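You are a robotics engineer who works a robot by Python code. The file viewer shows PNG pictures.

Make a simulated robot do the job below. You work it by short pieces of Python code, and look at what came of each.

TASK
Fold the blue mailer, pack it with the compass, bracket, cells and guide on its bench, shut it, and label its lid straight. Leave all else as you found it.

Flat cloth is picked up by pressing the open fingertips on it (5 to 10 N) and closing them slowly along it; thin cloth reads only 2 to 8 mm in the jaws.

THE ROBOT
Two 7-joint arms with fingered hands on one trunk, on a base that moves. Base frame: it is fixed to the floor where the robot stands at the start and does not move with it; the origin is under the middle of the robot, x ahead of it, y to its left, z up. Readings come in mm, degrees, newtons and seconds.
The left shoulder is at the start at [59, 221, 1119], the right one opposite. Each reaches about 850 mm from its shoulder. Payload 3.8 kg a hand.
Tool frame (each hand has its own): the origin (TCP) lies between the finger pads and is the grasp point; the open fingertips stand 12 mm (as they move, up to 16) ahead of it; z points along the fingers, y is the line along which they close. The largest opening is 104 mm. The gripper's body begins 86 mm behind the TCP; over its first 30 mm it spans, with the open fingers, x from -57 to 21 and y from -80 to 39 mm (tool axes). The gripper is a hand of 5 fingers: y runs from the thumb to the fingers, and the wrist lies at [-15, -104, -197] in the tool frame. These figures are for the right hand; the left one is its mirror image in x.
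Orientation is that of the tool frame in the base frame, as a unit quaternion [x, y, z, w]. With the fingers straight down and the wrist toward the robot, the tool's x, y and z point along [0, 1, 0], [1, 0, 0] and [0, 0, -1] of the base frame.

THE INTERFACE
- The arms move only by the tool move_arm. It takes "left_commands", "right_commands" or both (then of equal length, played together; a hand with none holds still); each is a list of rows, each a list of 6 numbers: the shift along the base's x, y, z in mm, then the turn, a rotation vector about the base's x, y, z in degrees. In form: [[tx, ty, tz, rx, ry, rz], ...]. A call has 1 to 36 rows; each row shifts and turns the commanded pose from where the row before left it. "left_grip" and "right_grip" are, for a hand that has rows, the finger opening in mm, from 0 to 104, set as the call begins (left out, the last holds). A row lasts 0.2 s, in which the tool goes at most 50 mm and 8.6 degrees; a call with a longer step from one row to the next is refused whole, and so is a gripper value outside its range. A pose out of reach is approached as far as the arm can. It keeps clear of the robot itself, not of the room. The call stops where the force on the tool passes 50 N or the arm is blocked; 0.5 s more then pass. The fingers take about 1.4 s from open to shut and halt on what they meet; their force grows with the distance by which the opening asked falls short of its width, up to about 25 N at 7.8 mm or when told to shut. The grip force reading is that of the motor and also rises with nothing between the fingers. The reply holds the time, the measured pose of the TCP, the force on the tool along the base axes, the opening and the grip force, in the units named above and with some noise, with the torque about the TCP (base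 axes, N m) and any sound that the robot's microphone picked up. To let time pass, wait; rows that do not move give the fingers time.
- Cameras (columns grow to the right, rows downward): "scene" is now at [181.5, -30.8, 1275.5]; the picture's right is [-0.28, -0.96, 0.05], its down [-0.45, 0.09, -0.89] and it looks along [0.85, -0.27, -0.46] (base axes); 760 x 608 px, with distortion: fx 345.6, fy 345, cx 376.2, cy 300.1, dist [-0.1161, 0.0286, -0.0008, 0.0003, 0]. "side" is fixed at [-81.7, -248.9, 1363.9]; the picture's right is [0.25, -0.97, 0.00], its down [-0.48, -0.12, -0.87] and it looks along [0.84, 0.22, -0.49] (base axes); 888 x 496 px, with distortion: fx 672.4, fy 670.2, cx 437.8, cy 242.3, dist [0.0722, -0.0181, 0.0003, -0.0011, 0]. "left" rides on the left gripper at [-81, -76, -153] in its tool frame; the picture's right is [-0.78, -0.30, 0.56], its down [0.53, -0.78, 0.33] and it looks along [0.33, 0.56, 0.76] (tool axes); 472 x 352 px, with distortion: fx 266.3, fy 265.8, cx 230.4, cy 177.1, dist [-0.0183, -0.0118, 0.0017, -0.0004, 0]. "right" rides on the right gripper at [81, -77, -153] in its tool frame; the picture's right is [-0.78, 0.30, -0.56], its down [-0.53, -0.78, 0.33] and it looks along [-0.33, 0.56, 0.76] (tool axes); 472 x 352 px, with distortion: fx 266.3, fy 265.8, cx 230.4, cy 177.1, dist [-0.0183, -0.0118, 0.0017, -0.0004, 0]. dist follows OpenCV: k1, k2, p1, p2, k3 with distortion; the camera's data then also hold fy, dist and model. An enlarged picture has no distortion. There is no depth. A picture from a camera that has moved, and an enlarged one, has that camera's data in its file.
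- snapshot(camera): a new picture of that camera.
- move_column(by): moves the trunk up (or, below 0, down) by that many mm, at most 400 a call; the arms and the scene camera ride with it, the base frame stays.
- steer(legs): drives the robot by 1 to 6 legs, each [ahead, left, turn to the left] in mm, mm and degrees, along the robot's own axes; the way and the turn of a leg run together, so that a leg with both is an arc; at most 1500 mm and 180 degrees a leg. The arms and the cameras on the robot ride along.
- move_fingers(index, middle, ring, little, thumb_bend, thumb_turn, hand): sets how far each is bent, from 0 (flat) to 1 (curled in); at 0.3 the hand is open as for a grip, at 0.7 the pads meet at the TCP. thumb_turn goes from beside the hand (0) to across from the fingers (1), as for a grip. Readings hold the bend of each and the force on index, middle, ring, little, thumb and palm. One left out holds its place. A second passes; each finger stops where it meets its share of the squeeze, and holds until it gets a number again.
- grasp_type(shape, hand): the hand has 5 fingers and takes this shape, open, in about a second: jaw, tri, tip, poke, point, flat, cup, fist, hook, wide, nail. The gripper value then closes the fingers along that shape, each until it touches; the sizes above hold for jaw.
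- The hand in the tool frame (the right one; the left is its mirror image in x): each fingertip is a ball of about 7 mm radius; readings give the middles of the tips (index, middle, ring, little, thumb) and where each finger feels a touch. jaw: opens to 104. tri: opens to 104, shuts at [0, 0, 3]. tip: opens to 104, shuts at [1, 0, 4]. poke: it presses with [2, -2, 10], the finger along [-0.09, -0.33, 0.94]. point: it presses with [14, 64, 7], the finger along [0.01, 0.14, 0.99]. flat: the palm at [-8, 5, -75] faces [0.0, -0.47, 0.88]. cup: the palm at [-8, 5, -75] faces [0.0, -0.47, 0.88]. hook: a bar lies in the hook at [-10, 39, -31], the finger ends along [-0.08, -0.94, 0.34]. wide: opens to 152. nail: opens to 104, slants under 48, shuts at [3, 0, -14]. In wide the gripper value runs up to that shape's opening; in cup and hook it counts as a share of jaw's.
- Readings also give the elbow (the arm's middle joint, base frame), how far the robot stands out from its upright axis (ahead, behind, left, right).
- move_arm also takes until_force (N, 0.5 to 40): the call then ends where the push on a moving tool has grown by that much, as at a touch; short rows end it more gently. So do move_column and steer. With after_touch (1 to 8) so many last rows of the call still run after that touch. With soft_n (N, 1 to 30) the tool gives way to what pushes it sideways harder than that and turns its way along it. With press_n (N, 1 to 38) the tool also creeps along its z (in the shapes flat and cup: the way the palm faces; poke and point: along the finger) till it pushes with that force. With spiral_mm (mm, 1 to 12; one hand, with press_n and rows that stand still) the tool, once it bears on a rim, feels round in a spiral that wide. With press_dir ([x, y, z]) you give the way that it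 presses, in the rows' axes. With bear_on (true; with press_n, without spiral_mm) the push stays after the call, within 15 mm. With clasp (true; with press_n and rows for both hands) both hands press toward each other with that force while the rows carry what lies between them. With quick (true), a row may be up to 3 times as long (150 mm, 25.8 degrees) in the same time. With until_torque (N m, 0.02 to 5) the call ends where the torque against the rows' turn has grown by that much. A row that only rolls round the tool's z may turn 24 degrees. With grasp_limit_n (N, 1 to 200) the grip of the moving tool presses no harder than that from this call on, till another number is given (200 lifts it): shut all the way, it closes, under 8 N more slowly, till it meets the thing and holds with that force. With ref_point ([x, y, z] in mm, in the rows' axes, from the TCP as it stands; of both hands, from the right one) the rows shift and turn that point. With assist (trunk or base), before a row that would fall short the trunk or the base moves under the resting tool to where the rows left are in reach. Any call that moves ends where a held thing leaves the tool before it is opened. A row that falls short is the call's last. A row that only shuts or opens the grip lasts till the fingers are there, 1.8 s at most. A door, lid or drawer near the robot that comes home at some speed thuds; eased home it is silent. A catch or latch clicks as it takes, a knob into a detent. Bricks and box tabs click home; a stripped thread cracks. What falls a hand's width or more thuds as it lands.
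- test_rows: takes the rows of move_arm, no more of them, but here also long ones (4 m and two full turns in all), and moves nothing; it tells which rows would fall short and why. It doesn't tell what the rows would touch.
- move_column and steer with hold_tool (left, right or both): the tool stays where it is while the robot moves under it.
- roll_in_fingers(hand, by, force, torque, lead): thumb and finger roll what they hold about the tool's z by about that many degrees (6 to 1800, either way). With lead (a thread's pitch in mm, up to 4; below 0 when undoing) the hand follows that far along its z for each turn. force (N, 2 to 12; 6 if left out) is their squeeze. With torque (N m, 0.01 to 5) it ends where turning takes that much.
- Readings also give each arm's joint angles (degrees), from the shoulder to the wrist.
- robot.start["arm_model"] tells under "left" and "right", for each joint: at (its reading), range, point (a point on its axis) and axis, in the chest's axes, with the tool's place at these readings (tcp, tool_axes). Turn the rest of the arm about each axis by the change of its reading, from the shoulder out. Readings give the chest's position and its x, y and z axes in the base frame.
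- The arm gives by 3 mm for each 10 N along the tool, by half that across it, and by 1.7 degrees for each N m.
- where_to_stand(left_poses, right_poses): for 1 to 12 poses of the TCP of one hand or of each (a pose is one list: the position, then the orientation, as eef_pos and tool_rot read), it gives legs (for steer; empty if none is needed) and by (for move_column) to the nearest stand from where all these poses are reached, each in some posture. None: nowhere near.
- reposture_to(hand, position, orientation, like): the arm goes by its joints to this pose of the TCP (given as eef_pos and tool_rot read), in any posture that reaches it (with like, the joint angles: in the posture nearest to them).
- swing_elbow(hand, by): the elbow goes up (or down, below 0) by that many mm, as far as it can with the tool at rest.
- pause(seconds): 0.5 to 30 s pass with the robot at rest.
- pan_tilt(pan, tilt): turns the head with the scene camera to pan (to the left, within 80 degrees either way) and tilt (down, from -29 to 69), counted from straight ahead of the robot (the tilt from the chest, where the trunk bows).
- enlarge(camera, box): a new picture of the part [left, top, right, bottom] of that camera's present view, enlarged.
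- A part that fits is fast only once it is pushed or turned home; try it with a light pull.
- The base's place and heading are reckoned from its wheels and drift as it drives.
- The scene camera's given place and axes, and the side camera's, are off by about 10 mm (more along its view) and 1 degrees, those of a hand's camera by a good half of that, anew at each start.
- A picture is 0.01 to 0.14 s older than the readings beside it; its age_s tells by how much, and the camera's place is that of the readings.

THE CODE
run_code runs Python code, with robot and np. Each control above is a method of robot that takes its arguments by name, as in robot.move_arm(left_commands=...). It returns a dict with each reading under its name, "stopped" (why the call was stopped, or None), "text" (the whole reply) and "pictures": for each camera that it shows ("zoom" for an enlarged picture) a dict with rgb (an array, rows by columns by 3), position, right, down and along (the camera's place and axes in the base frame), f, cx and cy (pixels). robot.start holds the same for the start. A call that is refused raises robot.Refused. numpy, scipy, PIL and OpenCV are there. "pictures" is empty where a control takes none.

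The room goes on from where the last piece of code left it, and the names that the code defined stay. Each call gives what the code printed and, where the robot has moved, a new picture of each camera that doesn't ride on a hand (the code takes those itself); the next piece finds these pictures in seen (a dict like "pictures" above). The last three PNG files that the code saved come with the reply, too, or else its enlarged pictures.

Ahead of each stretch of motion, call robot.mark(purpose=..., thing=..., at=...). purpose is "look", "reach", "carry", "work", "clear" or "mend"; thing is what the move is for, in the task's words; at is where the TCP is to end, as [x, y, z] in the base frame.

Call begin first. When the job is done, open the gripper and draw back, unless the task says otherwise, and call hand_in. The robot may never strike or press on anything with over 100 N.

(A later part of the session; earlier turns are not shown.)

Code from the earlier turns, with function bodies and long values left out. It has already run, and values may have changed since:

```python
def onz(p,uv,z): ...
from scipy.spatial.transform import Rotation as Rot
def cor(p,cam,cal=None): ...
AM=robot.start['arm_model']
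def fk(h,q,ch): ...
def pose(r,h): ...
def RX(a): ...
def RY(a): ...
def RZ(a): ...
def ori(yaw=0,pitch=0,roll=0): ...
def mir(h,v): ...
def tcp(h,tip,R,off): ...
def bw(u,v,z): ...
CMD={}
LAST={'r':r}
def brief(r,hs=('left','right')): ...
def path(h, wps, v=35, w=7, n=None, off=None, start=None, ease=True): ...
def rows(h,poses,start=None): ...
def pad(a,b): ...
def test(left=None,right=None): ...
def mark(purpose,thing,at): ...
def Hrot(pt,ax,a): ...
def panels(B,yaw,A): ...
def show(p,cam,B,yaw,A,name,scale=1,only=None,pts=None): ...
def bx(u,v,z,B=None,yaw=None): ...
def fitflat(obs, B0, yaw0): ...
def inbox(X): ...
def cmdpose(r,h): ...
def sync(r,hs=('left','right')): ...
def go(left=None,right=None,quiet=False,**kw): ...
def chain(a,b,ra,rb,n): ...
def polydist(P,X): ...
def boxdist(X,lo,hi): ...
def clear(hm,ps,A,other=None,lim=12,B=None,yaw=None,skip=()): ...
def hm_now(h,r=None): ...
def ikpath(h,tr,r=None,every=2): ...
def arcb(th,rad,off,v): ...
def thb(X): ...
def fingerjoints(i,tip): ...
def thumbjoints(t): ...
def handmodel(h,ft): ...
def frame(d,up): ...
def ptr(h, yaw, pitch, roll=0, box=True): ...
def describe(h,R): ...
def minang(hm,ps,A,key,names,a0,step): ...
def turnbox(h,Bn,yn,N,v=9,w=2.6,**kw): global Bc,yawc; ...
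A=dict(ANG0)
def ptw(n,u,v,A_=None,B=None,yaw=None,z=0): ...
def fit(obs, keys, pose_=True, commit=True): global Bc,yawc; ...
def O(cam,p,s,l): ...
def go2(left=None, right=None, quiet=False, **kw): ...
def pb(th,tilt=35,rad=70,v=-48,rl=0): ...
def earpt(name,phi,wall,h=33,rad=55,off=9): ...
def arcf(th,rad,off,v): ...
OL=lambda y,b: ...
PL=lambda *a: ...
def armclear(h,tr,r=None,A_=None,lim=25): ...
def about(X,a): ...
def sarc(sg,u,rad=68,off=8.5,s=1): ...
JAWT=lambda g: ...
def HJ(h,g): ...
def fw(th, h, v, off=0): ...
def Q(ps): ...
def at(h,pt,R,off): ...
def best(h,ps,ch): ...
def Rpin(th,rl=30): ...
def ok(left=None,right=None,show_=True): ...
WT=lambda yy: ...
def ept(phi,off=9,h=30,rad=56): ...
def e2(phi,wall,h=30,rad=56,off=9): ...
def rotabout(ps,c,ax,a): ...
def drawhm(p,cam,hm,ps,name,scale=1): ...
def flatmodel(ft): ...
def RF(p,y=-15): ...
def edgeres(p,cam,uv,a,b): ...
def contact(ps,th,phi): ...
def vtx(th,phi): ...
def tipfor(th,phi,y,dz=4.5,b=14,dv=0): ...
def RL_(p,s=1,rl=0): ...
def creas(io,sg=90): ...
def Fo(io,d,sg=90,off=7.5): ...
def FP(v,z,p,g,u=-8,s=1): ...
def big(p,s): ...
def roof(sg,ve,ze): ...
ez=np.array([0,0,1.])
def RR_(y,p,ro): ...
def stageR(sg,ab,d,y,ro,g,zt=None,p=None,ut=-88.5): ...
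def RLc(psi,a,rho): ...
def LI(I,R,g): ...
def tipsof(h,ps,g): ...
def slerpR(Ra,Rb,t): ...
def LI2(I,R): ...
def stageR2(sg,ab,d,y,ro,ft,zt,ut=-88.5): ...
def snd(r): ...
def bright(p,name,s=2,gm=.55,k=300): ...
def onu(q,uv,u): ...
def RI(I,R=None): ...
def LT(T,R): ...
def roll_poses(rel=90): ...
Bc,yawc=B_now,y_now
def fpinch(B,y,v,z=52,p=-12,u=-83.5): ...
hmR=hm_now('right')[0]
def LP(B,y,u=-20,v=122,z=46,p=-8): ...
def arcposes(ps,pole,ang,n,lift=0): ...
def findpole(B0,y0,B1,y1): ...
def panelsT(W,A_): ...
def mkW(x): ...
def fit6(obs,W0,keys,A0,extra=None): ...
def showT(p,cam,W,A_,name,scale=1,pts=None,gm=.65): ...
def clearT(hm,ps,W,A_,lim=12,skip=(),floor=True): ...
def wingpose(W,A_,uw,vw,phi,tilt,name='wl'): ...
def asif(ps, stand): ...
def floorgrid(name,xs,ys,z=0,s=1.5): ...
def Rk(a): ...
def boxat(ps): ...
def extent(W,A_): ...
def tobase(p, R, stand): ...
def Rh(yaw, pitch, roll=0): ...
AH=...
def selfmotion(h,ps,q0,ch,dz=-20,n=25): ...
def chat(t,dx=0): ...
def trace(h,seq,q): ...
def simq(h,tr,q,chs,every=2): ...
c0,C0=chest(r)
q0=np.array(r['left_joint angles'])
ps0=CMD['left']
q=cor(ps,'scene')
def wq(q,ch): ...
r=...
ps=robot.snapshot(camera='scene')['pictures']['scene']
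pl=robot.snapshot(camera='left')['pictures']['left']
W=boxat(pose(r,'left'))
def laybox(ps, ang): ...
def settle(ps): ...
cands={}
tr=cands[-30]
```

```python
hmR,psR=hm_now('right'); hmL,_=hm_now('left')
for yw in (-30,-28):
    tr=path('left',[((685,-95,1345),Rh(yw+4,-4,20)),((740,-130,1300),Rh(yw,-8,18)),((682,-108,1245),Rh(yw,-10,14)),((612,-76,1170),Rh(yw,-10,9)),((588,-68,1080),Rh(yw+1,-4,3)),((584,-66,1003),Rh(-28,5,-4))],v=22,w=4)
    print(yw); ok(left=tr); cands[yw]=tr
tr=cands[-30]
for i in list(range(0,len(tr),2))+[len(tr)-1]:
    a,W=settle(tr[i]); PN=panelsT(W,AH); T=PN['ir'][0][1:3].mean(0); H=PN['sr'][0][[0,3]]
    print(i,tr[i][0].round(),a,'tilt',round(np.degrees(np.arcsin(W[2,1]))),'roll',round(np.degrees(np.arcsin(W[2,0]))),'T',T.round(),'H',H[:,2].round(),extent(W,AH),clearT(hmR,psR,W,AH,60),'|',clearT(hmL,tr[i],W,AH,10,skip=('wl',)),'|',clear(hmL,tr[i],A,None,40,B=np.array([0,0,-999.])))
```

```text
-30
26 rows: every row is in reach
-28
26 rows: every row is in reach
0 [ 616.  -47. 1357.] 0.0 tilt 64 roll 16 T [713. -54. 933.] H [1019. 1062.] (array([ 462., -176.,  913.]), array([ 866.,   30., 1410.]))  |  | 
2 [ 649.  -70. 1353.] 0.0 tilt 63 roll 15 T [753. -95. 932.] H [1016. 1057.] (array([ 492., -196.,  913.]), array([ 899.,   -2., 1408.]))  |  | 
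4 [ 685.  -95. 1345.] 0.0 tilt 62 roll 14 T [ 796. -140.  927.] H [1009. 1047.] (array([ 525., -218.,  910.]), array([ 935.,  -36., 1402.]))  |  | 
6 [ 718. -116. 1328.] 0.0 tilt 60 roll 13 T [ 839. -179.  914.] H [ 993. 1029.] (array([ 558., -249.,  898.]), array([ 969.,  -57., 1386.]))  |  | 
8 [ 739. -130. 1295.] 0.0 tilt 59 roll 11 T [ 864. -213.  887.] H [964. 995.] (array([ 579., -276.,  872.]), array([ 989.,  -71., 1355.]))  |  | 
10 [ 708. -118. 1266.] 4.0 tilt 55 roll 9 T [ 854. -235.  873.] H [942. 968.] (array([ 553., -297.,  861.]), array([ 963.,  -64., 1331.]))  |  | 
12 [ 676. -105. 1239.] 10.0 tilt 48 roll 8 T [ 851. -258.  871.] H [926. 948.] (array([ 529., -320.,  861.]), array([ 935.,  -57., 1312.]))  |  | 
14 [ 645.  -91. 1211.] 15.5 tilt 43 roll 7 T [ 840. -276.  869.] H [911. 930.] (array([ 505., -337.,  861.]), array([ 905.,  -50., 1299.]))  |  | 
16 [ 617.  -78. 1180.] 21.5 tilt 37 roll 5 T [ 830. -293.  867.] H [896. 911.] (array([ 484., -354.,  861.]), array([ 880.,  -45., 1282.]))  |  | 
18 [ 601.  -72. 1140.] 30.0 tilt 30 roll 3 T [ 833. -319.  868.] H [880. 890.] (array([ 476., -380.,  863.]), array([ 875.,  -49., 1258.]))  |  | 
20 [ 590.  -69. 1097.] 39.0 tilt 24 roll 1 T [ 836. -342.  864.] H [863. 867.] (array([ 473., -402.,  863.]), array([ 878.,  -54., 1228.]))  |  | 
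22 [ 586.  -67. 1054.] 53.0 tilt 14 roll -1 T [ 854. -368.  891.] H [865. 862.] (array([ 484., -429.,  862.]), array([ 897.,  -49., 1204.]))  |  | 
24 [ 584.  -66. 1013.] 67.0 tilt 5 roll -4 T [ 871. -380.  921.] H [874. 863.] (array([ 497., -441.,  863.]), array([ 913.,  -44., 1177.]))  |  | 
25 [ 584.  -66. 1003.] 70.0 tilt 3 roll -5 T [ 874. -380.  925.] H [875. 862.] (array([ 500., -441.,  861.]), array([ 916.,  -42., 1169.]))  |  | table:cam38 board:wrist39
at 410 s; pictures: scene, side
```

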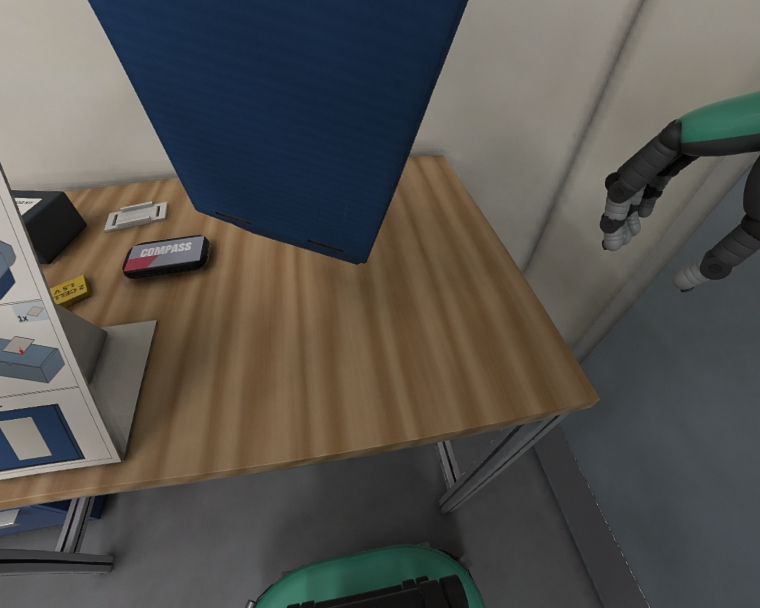

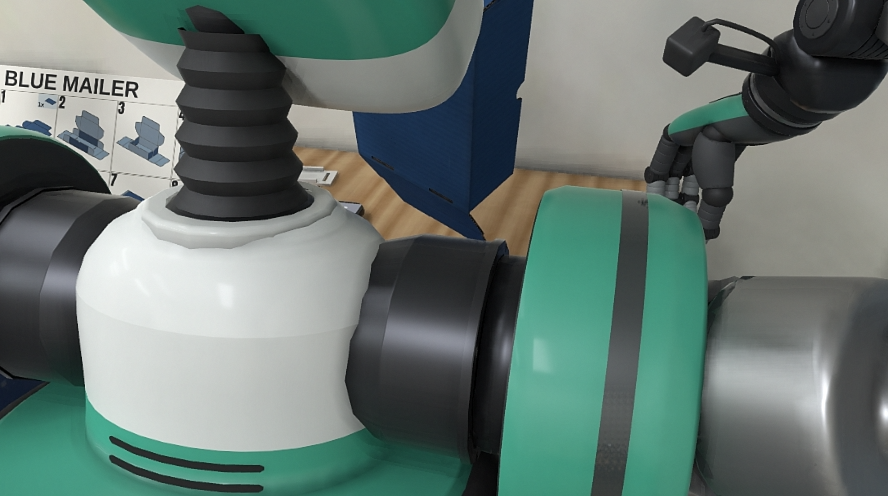

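```python
yw=-28
tr=path('left',[((685,-92,1345),Rh(yw+4,-4,19)),((742,-128,1298),Rh(yw,-8,15)),((684,-102,1243),Rh(yw,-10,12)),((614,-68,1170),Rh(yw,-10,8)),((592,-58,1080),Rh(yw,-4,3)),((590,-55,1003),Rh(-28,5,-2))],v=20,w=4)
print(len(tr)); 
if ok(left=tr):
    LAY=tr; k=next(i for i,p in enumerate(tr) if p[0][2]<1175)+1
    mark('mend','blue mailer',tr[-1][0]); r=go(left=tr[:k]); print(k,r['left_joint angles'])
    ps=robot.snapshot(camera='scene')['pictures']['scene']; pl=robot.snapshot(camera='left')['pictures']['left']; pr=robot.snapshot(camera='right')['pictures']['right']
    a,W=settle(pose(r,'left')); print(a)
    showT(ps,'scene',W,AH,'a.png',1.5); showT(pl,'left',W,AH,'c.png',2); showT(pr,'right',W,AH,'b.png',2)
```

```text
29
29 rows: every row is in reach
t 414.3 stopped: None
  left [610.3, -66.9, 1160.4] F [-0.7, 1.2, 1.0] M [0.01, -0.14, 0.0] gap 1.6 gf 25.3 ff [6.7, 12.7, 1.2, 0.0, 20.9, 0.1] elb [ 333.  410. 1188.]
  right [468.9, -327.9, 1074.1] F [-0.3, 0.6, 0.5] M [0.0, -0.02, 0.02] gap 40.4 gf 0.0 ff [0.1, 0.0, 0.1, 0.1, 0.0, 0.0] elb [  85. -514. 1260.]
  extra {'left_touch': [[-7.2, 3.0, 2.2], [7.9, -0.9, 2.5], [25.3, -3.8, -2.5], None, [0.8, -1.8, 2.9]], "left joints allow a turn about the tool's z of": [40.0, -110.0]}
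20 [-48.1, 114.8, 64.2, 137.6, -58.7, -11.0, 58.2]
25.0
at 414 s; pictures: scene, side, a.png, c.png, b.png
```

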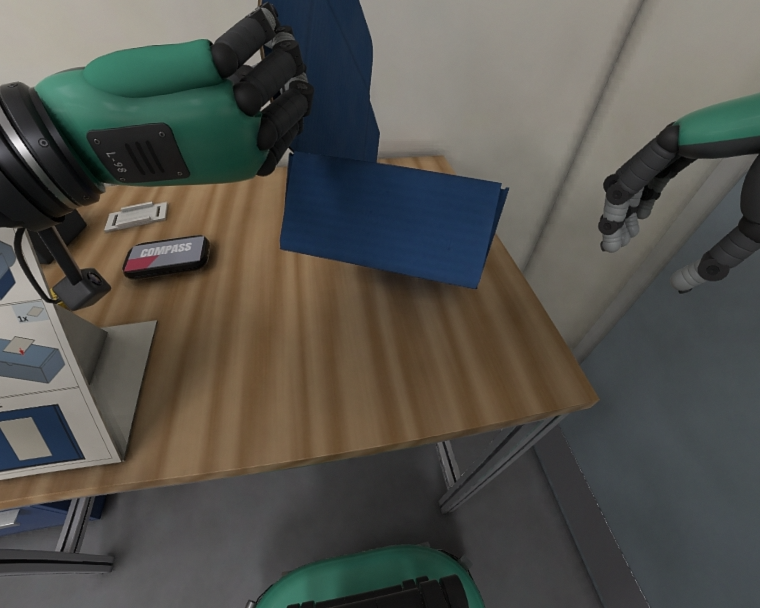

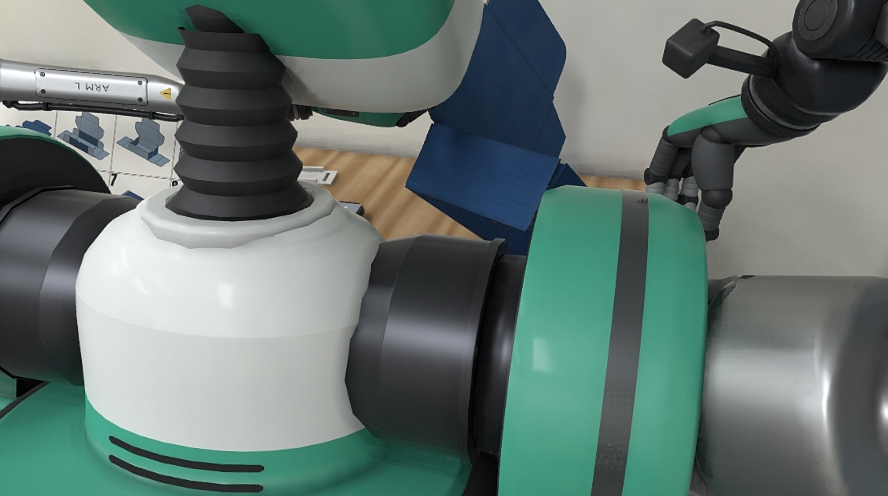

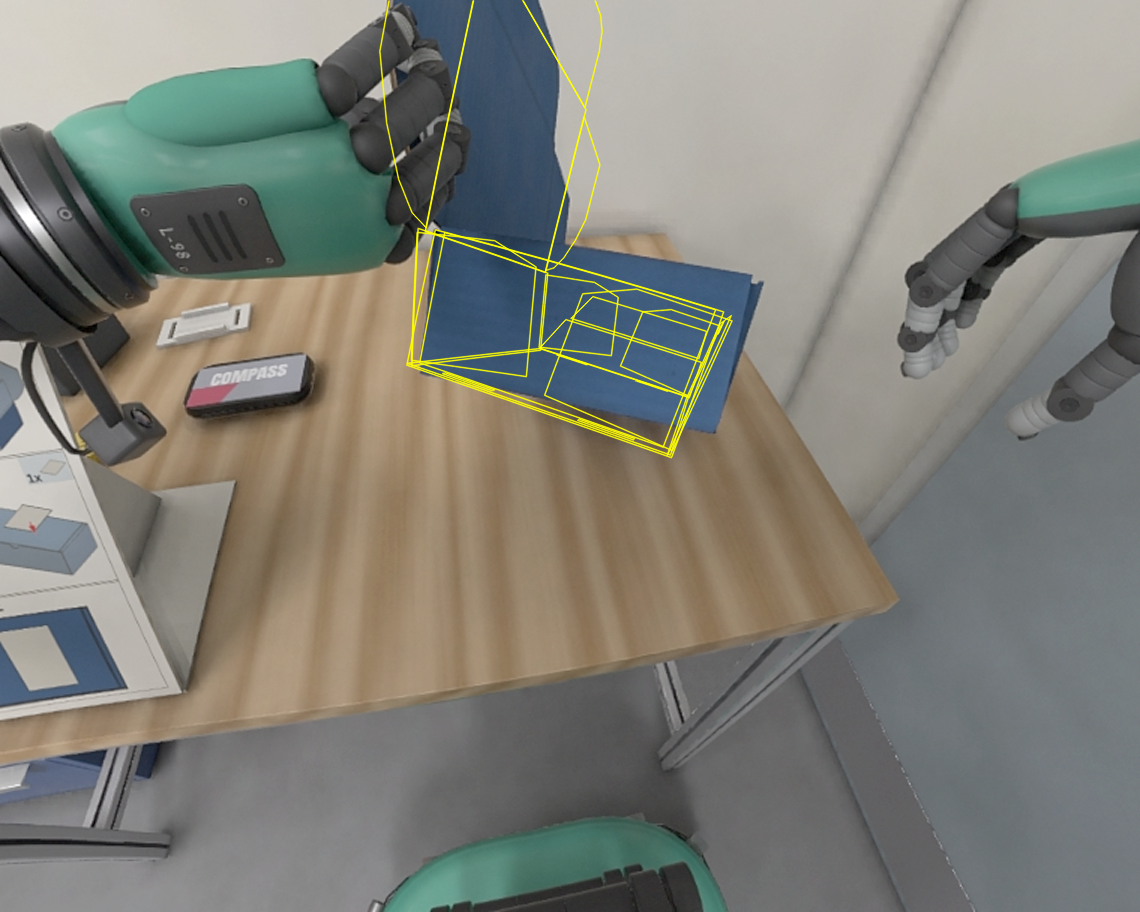

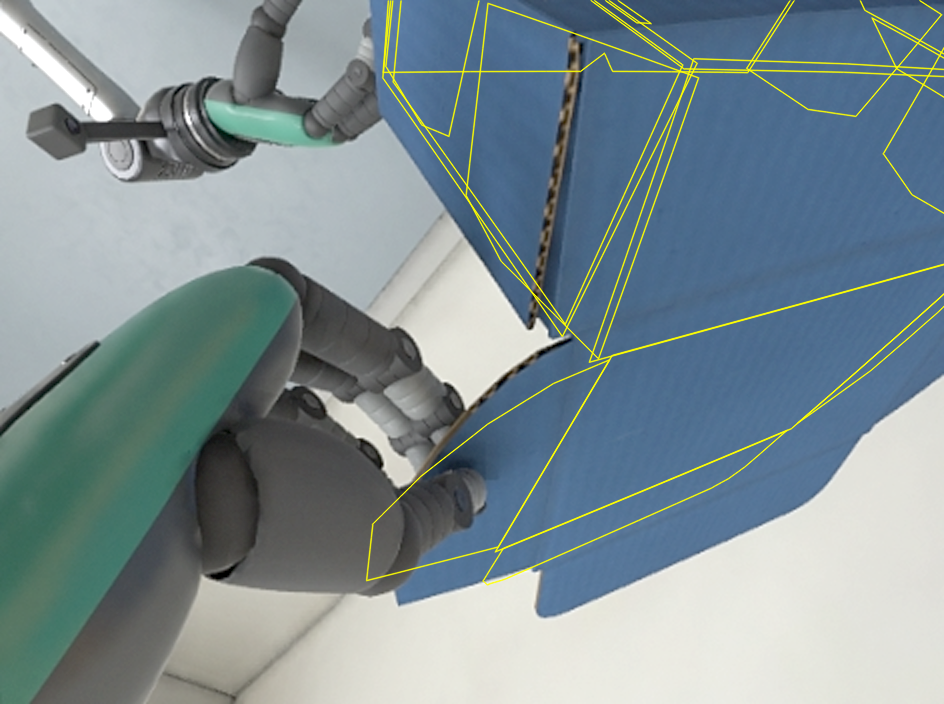

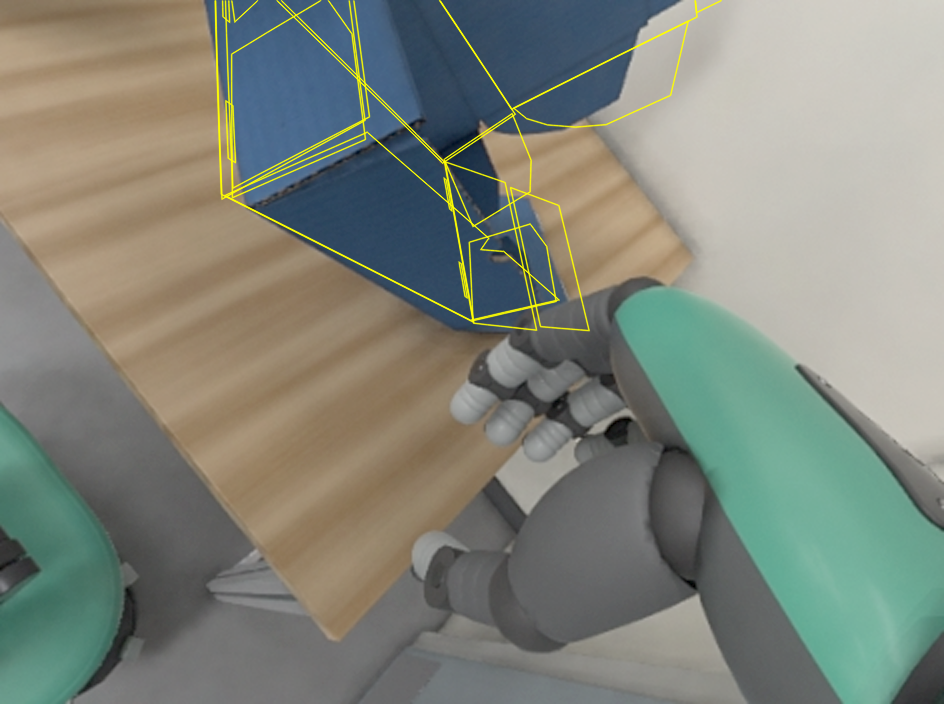

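```python
tr=path('left',[((592,-56,1090),Rh(-28,-6,3)),((590,-55,1030),Rh(-28,1,0))],v=16,w=3)
if ok(left=tr):
    r=go(left=tr,grasp_limit_n=12); print(r['left_joint angles'])
    ps=robot.snapshot(camera='scene')['pictures']['scene']; pl=robot.snapshot(camera='left')['pictures']['left']; pr=robot.snapshot(camera='right')['pictures']['right']
    a,W=settle(pose(r,'left')); print(a)
    showT(ps,'scene',W,AH,'a.png',1.5); showT(pl,'left',W,AH,'c.png',2); showT(pr,'right',W,AH,'b.png',2)
```

```text
10 rows: every row is in reach
left off by [ 3.8 -0.7  2.1]
t 416.9 stopped: None
  left [593.8, -55.7, 1032.1] F [0.0, -0.8, -0.2] M [-0.01, -0.09, 0.02] gap 1.5 gf 12.3 ff [2.4, 5.0, 1.3, 0.0, 8.6, 0.0] elb [ 346.  404. 1181.]
  right [469.4, -327.9, 1074.3] F [0.6, 1.0, -0.3] M [0.01, 0.01, -0.04] gap 40.4 gf 0.1 ff [0.0, 0.0, 0.1, 0.0, 0.0, 0.1] elb [  85. -517. 1258.]
  extra {'left_touch': [[-6.2, 0.9, 1.7], [9.5, -1.6, 4.2], [25.9, -3.2, -2.8], None, [1.8, -3.6, 3.3]], "left joints allow a turn about the tool's z of": [50.0, -80.0]}
[-46.8, 117.8, 41.3, 139.5, -78.3, -23.3, 75.7]
60.0
at 417 s; pictures: scene, side, a.png, c.png, b.png
```

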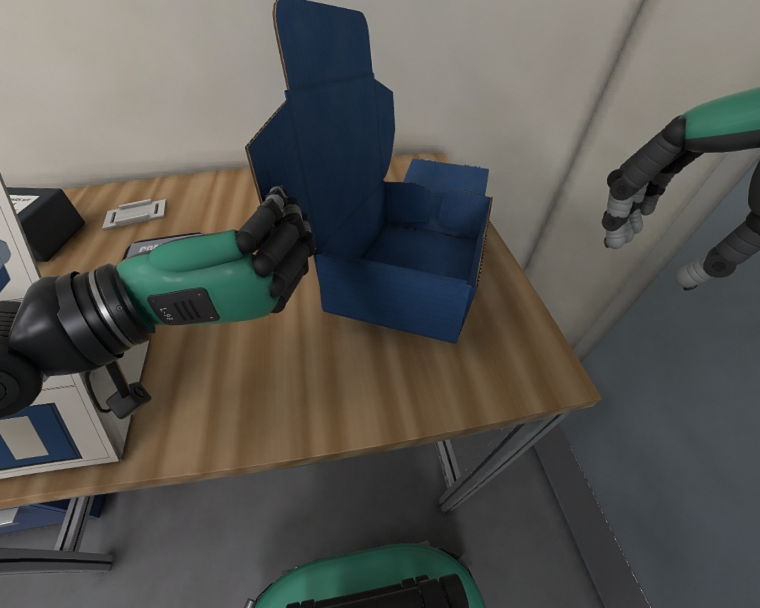

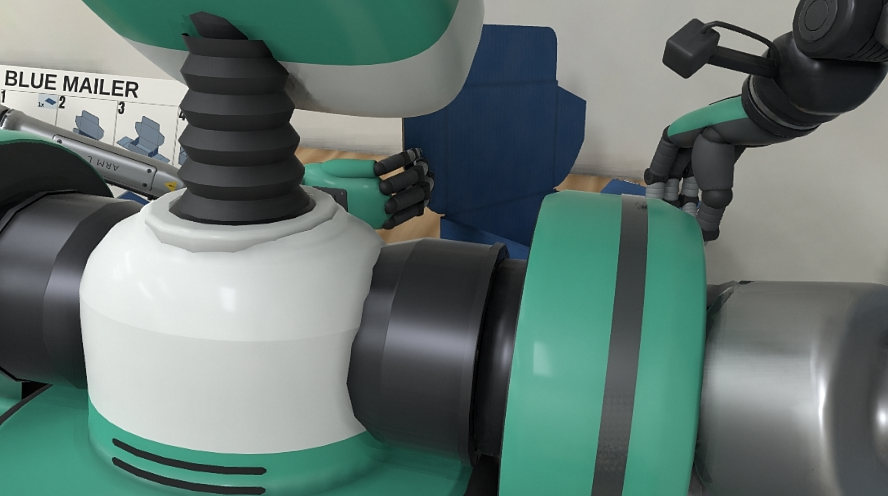

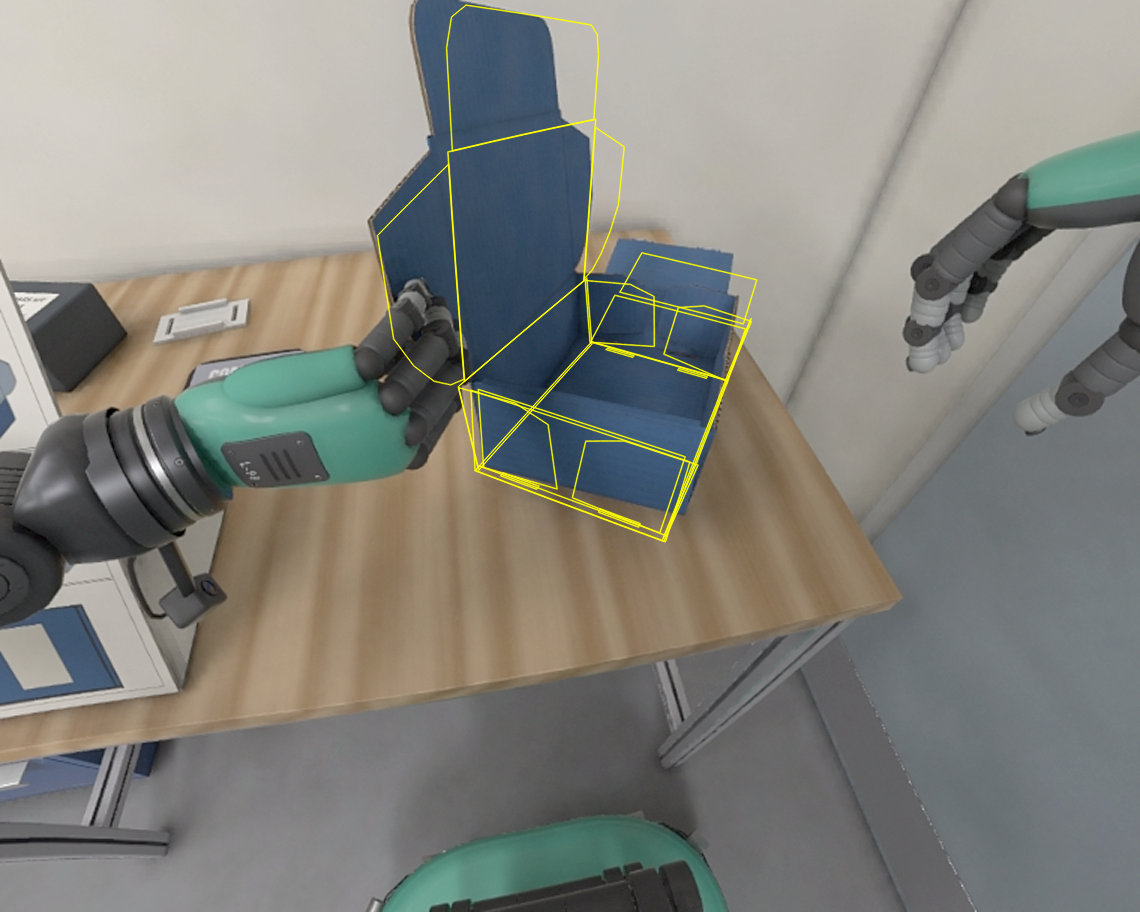

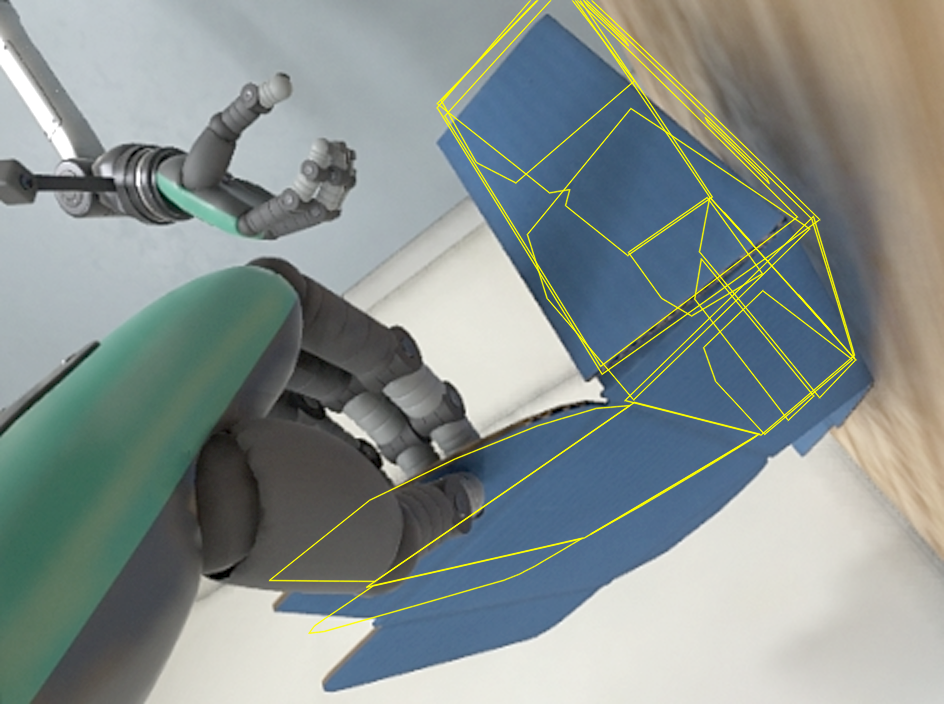

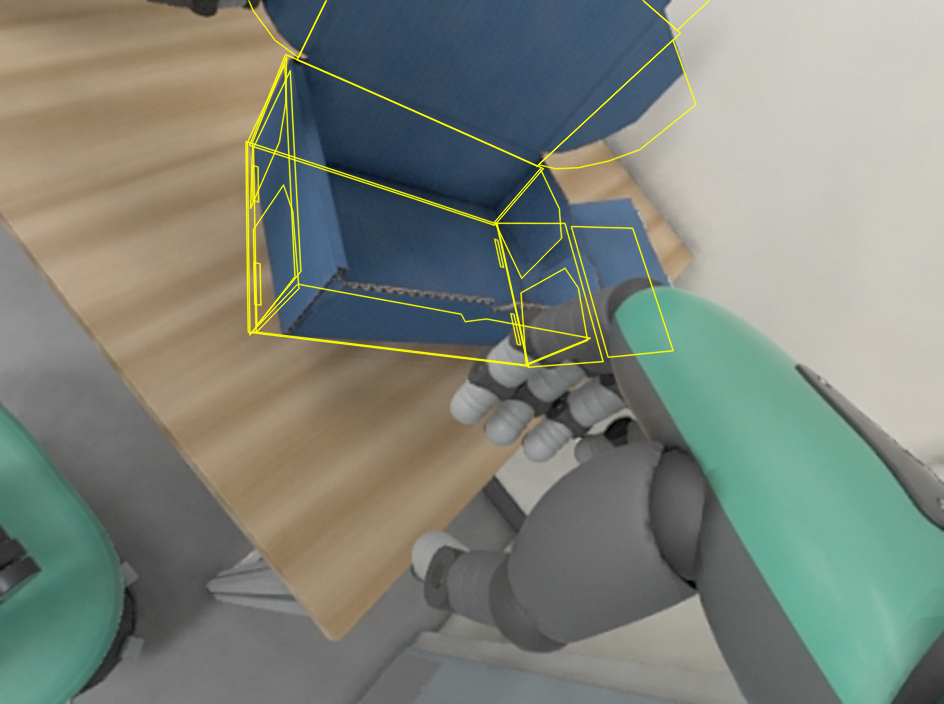

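```python
obs=O('scene',ps,1.5,[(483,468,'sl',80,125.5),(686,511,'sl',-80,125.5),(712,432,'sl',-80,203),(473,380,'sl',80,203),(620,240,'ir',74,-284),(733,255,'ir',-74,-284),(370,220,'wl',280,182),(430,137,'lid',309.5,114.5),(560,115,'lid',309.5,-114.5)])
obs+=O('left',pl,2,[(548,15,'sl',-80,125.5),(438,145,'sl',-80,203),(590,378,'sl',80,203),(800,213,'sl',80,125.5),(872,383,'base',79,-125.5),(274,606,'wl',280,182)])
obs+=O('right',pr,2,[(283,335,'sl',-80,125.5),(633,200,'ir',74,-284)])
W1,A1=fit6(obs,W,['sr','lid','wl'],AH); print(W1.round(2)); print(panelsT(W1,A1)['base'][0].round(), np.degrees(np.arctan2(W1[1,0],W1[0,0])))
print(np.linalg.inv(panelsT(W1,A1)['wl'][1])@np.r_[CMD['left'][0],1])
```

```text
res [ 0.9 -2.5 -1.7  2.3 -4.8 -2.3  2.2  0.9 -1.8 -0.4  1.9  0.9 -0.3  0.7 -0.5  1.7  0.6 -2.1 -0.9  0.2  0.9 -0.6 -0.4 -0.4 -3.1  1.3 -1.6 -2.   0.8
 -0.6  1.3  1.4 -2.2 -1.5]
{'sr': np.float64(27.8), 'lid': np.float64(6.5), 'wl': np.float64(-0.2)}
[[   0.5   -0.8    0.2  660.6]
 [   0.9    0.5   -0.  -207.9]
 [  -0.1    0.2    1.   890.4]
 [   0.     0.     0.     1. ]]
[[ 729. -338.  873.]
 [ 806. -201.  863.]
 [ 592.  -77.  908.]
 [ 515. -215.  917.]] 60.630188760784364
[203.3 156.8   4.    1. ]
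at 417 s; pictures: none, as the robot has not moved
```

```python
hmL,_=hm_now('left')
tr=path('left',[((588,-55,990),Rh(-27,6,-1))],v=8,w=3)
print(clear(hmL,tr[-1],A,None,60,B=np.array([0,0,-999.])))
_B=Bc.copy(); Bc=np.array([0,0,-999.]); armclear('left',tr[-1:],lim=80); Bc=_B
if ok(left=tr):
    r=go(left=tr,until_force=3); print(r['left_joint angles'])
    ps=robot.snapshot(camera='scene')['pictures']['scene']; pl=robot.snapshot(camera='left')['pictures']['left']; pr=robot.snapshot(camera='right')['pictures']['right']
    Bc=np.array([676,-218,863.3]); yawc=60.6; A.update(A1)
    show(ps,'scene',Bc,yawc,A,'a.png',1.5); show(pl,'left',Bc,yawc,A,'c.png',2); show(pr,'right',Bc,yawc,A,'b.png',2)
```

```text
table:cam32 board:cam29
arm ['0:board:forearm52']
7 rows: every row is in reach
t 419.2 stopped: None
  left [586.2, -54.5, 987.9] F [0.3, -0.1, 0.1] M [0.02, -0.1, 0.0] gap 0.0 gf 12.2 ff [3.3, 6.5, 0.0, 0.0, 10.0, 0.1] elb [ 356.  400. 1176.]
  right [469.1, -328.0, 1074.2] F [-0.4, -0.3, 0.0] M [0.01, -0.04, 0.0] gap 40.4 gf 0.0 ff [0.1, 0.0, 0.1, 0.1, 0.0, 0.0] elb [  85. -517. 1258.]
  extra {'left_touch': [[-7.2, 1.5, 3.4], [11.2, -0.6, 3.6], None, None, [0.3, -2.9, 3.0]], "left joints allow a turn about the tool's z of": [40.0, -70.0]}
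[-50.6, 120.0, 38.7, 139.4, -73.9, -25.1, 71.4]
at 419 s; pictures: scene, side, a.png, c.png, b.png
```

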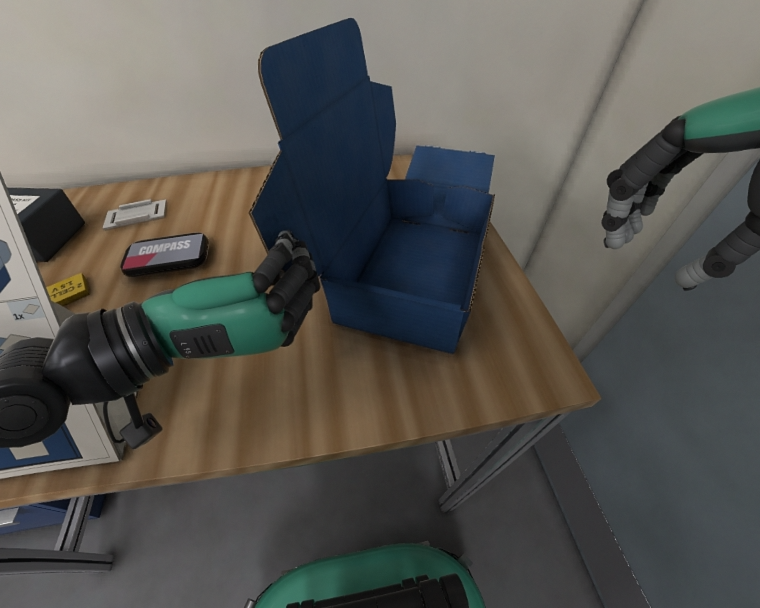

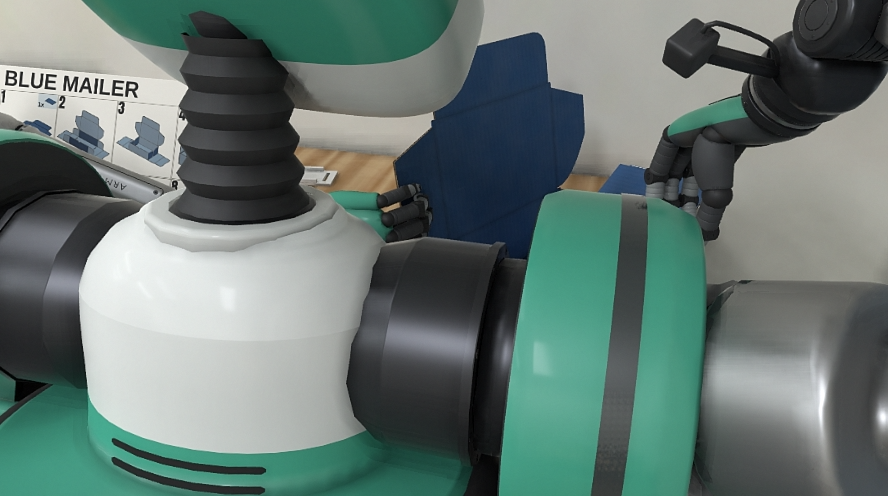

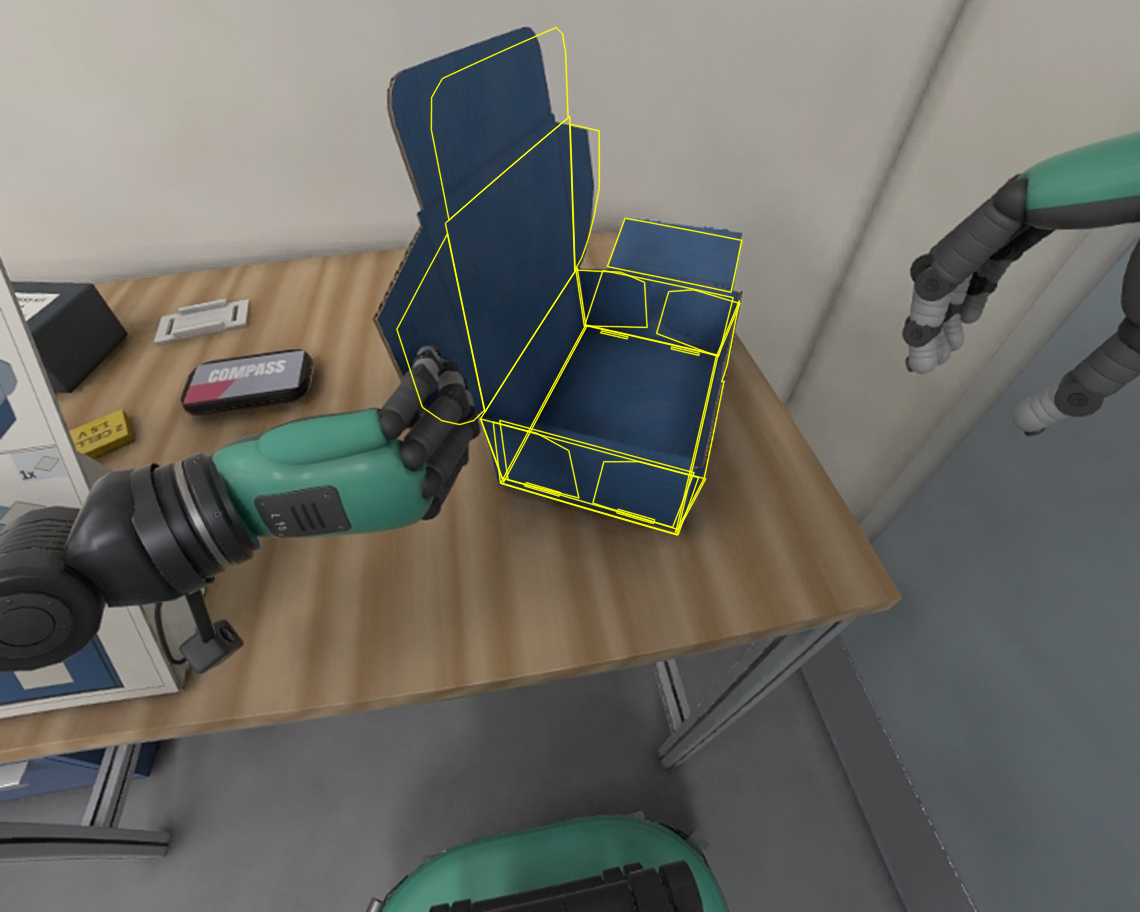

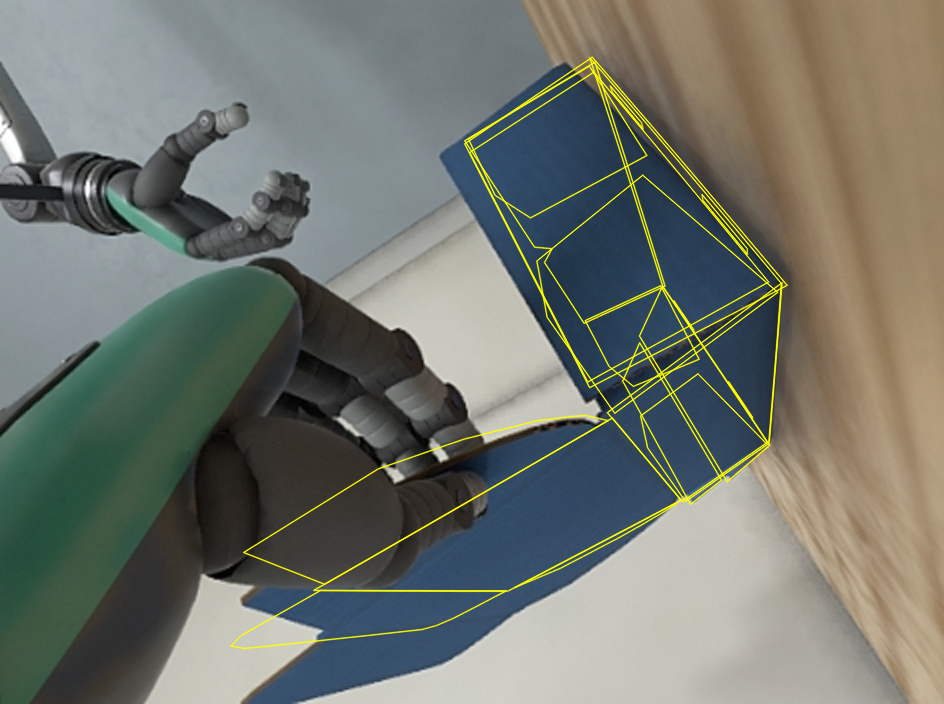

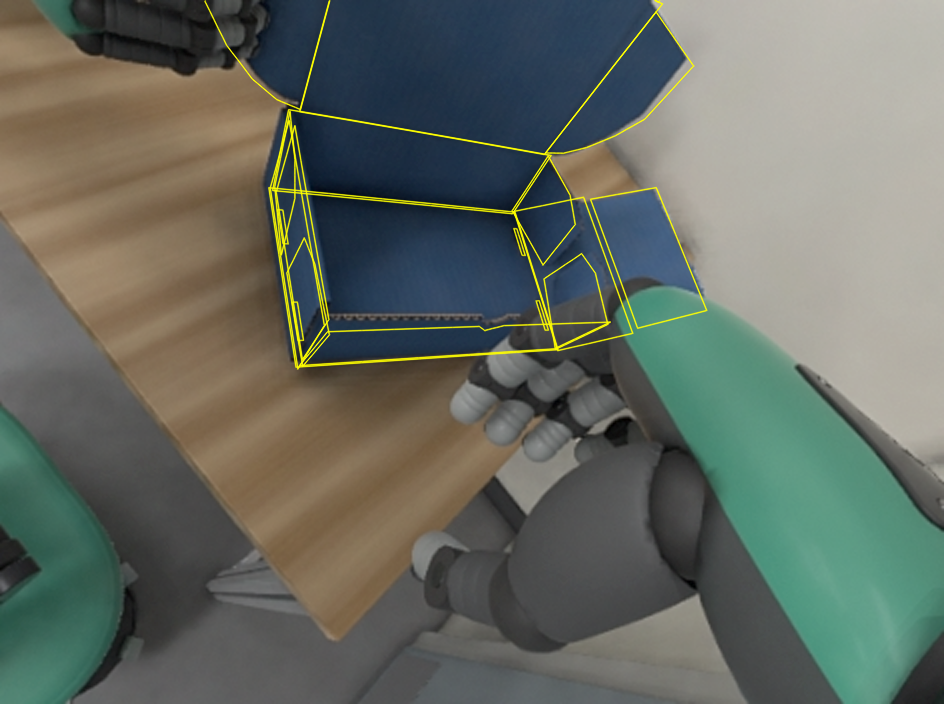

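```python
mark('clear','blue mailer',CMD['left'][0])
r=robot.move_arm(left_commands=[[0]*6],left_grip=66,grasp_limit_n=200); sync(r); brief(r)
ps=robot.snapshot(camera='scene')['pictures']['scene']; pl=robot.snapshot(camera='left')['pictures']['left']; pr=robot.snapshot(camera='right')['pictures']['right']
show(ps,'scene',Bc,yawc,A,'a.png',1.5); show(pl,'left',Bc,yawc,A,'c.png',2); show(pr,'right',Bc,yawc,A,'b.png',2)
```

```text
t 421.0 stopped: None
  left [586.0, -54.5, 988.0] F [0.2, 0.5, 0.1] M [0.0, 0.03, 0.01] gap 68.4 gf 0.0 ff [0.0, 0.0, 0.0, 0.0, 0.0, 0.0] elb [ 358.  399. 1176.]
  right [469.1, -327.9, 1074.2] F [0.8, 0.6, -0.5] M [0.0, 0.01, 0.01] gap 40.4 gf 0.1 ff [0.0, 0.0, 0.0, 0.1, 0.0, 0.0] elb [  85. -517. 1258.]
  extra {'left_mean force': [-0.22, 0.07, -0.11], 'right_mean force': [-0.09, -0.02, -0.06], "left joints allow a turn about the tool's z of": [40.0, -70.0]}
at 421 s; pictures: scene, side, a.png, c.png, b.png
```

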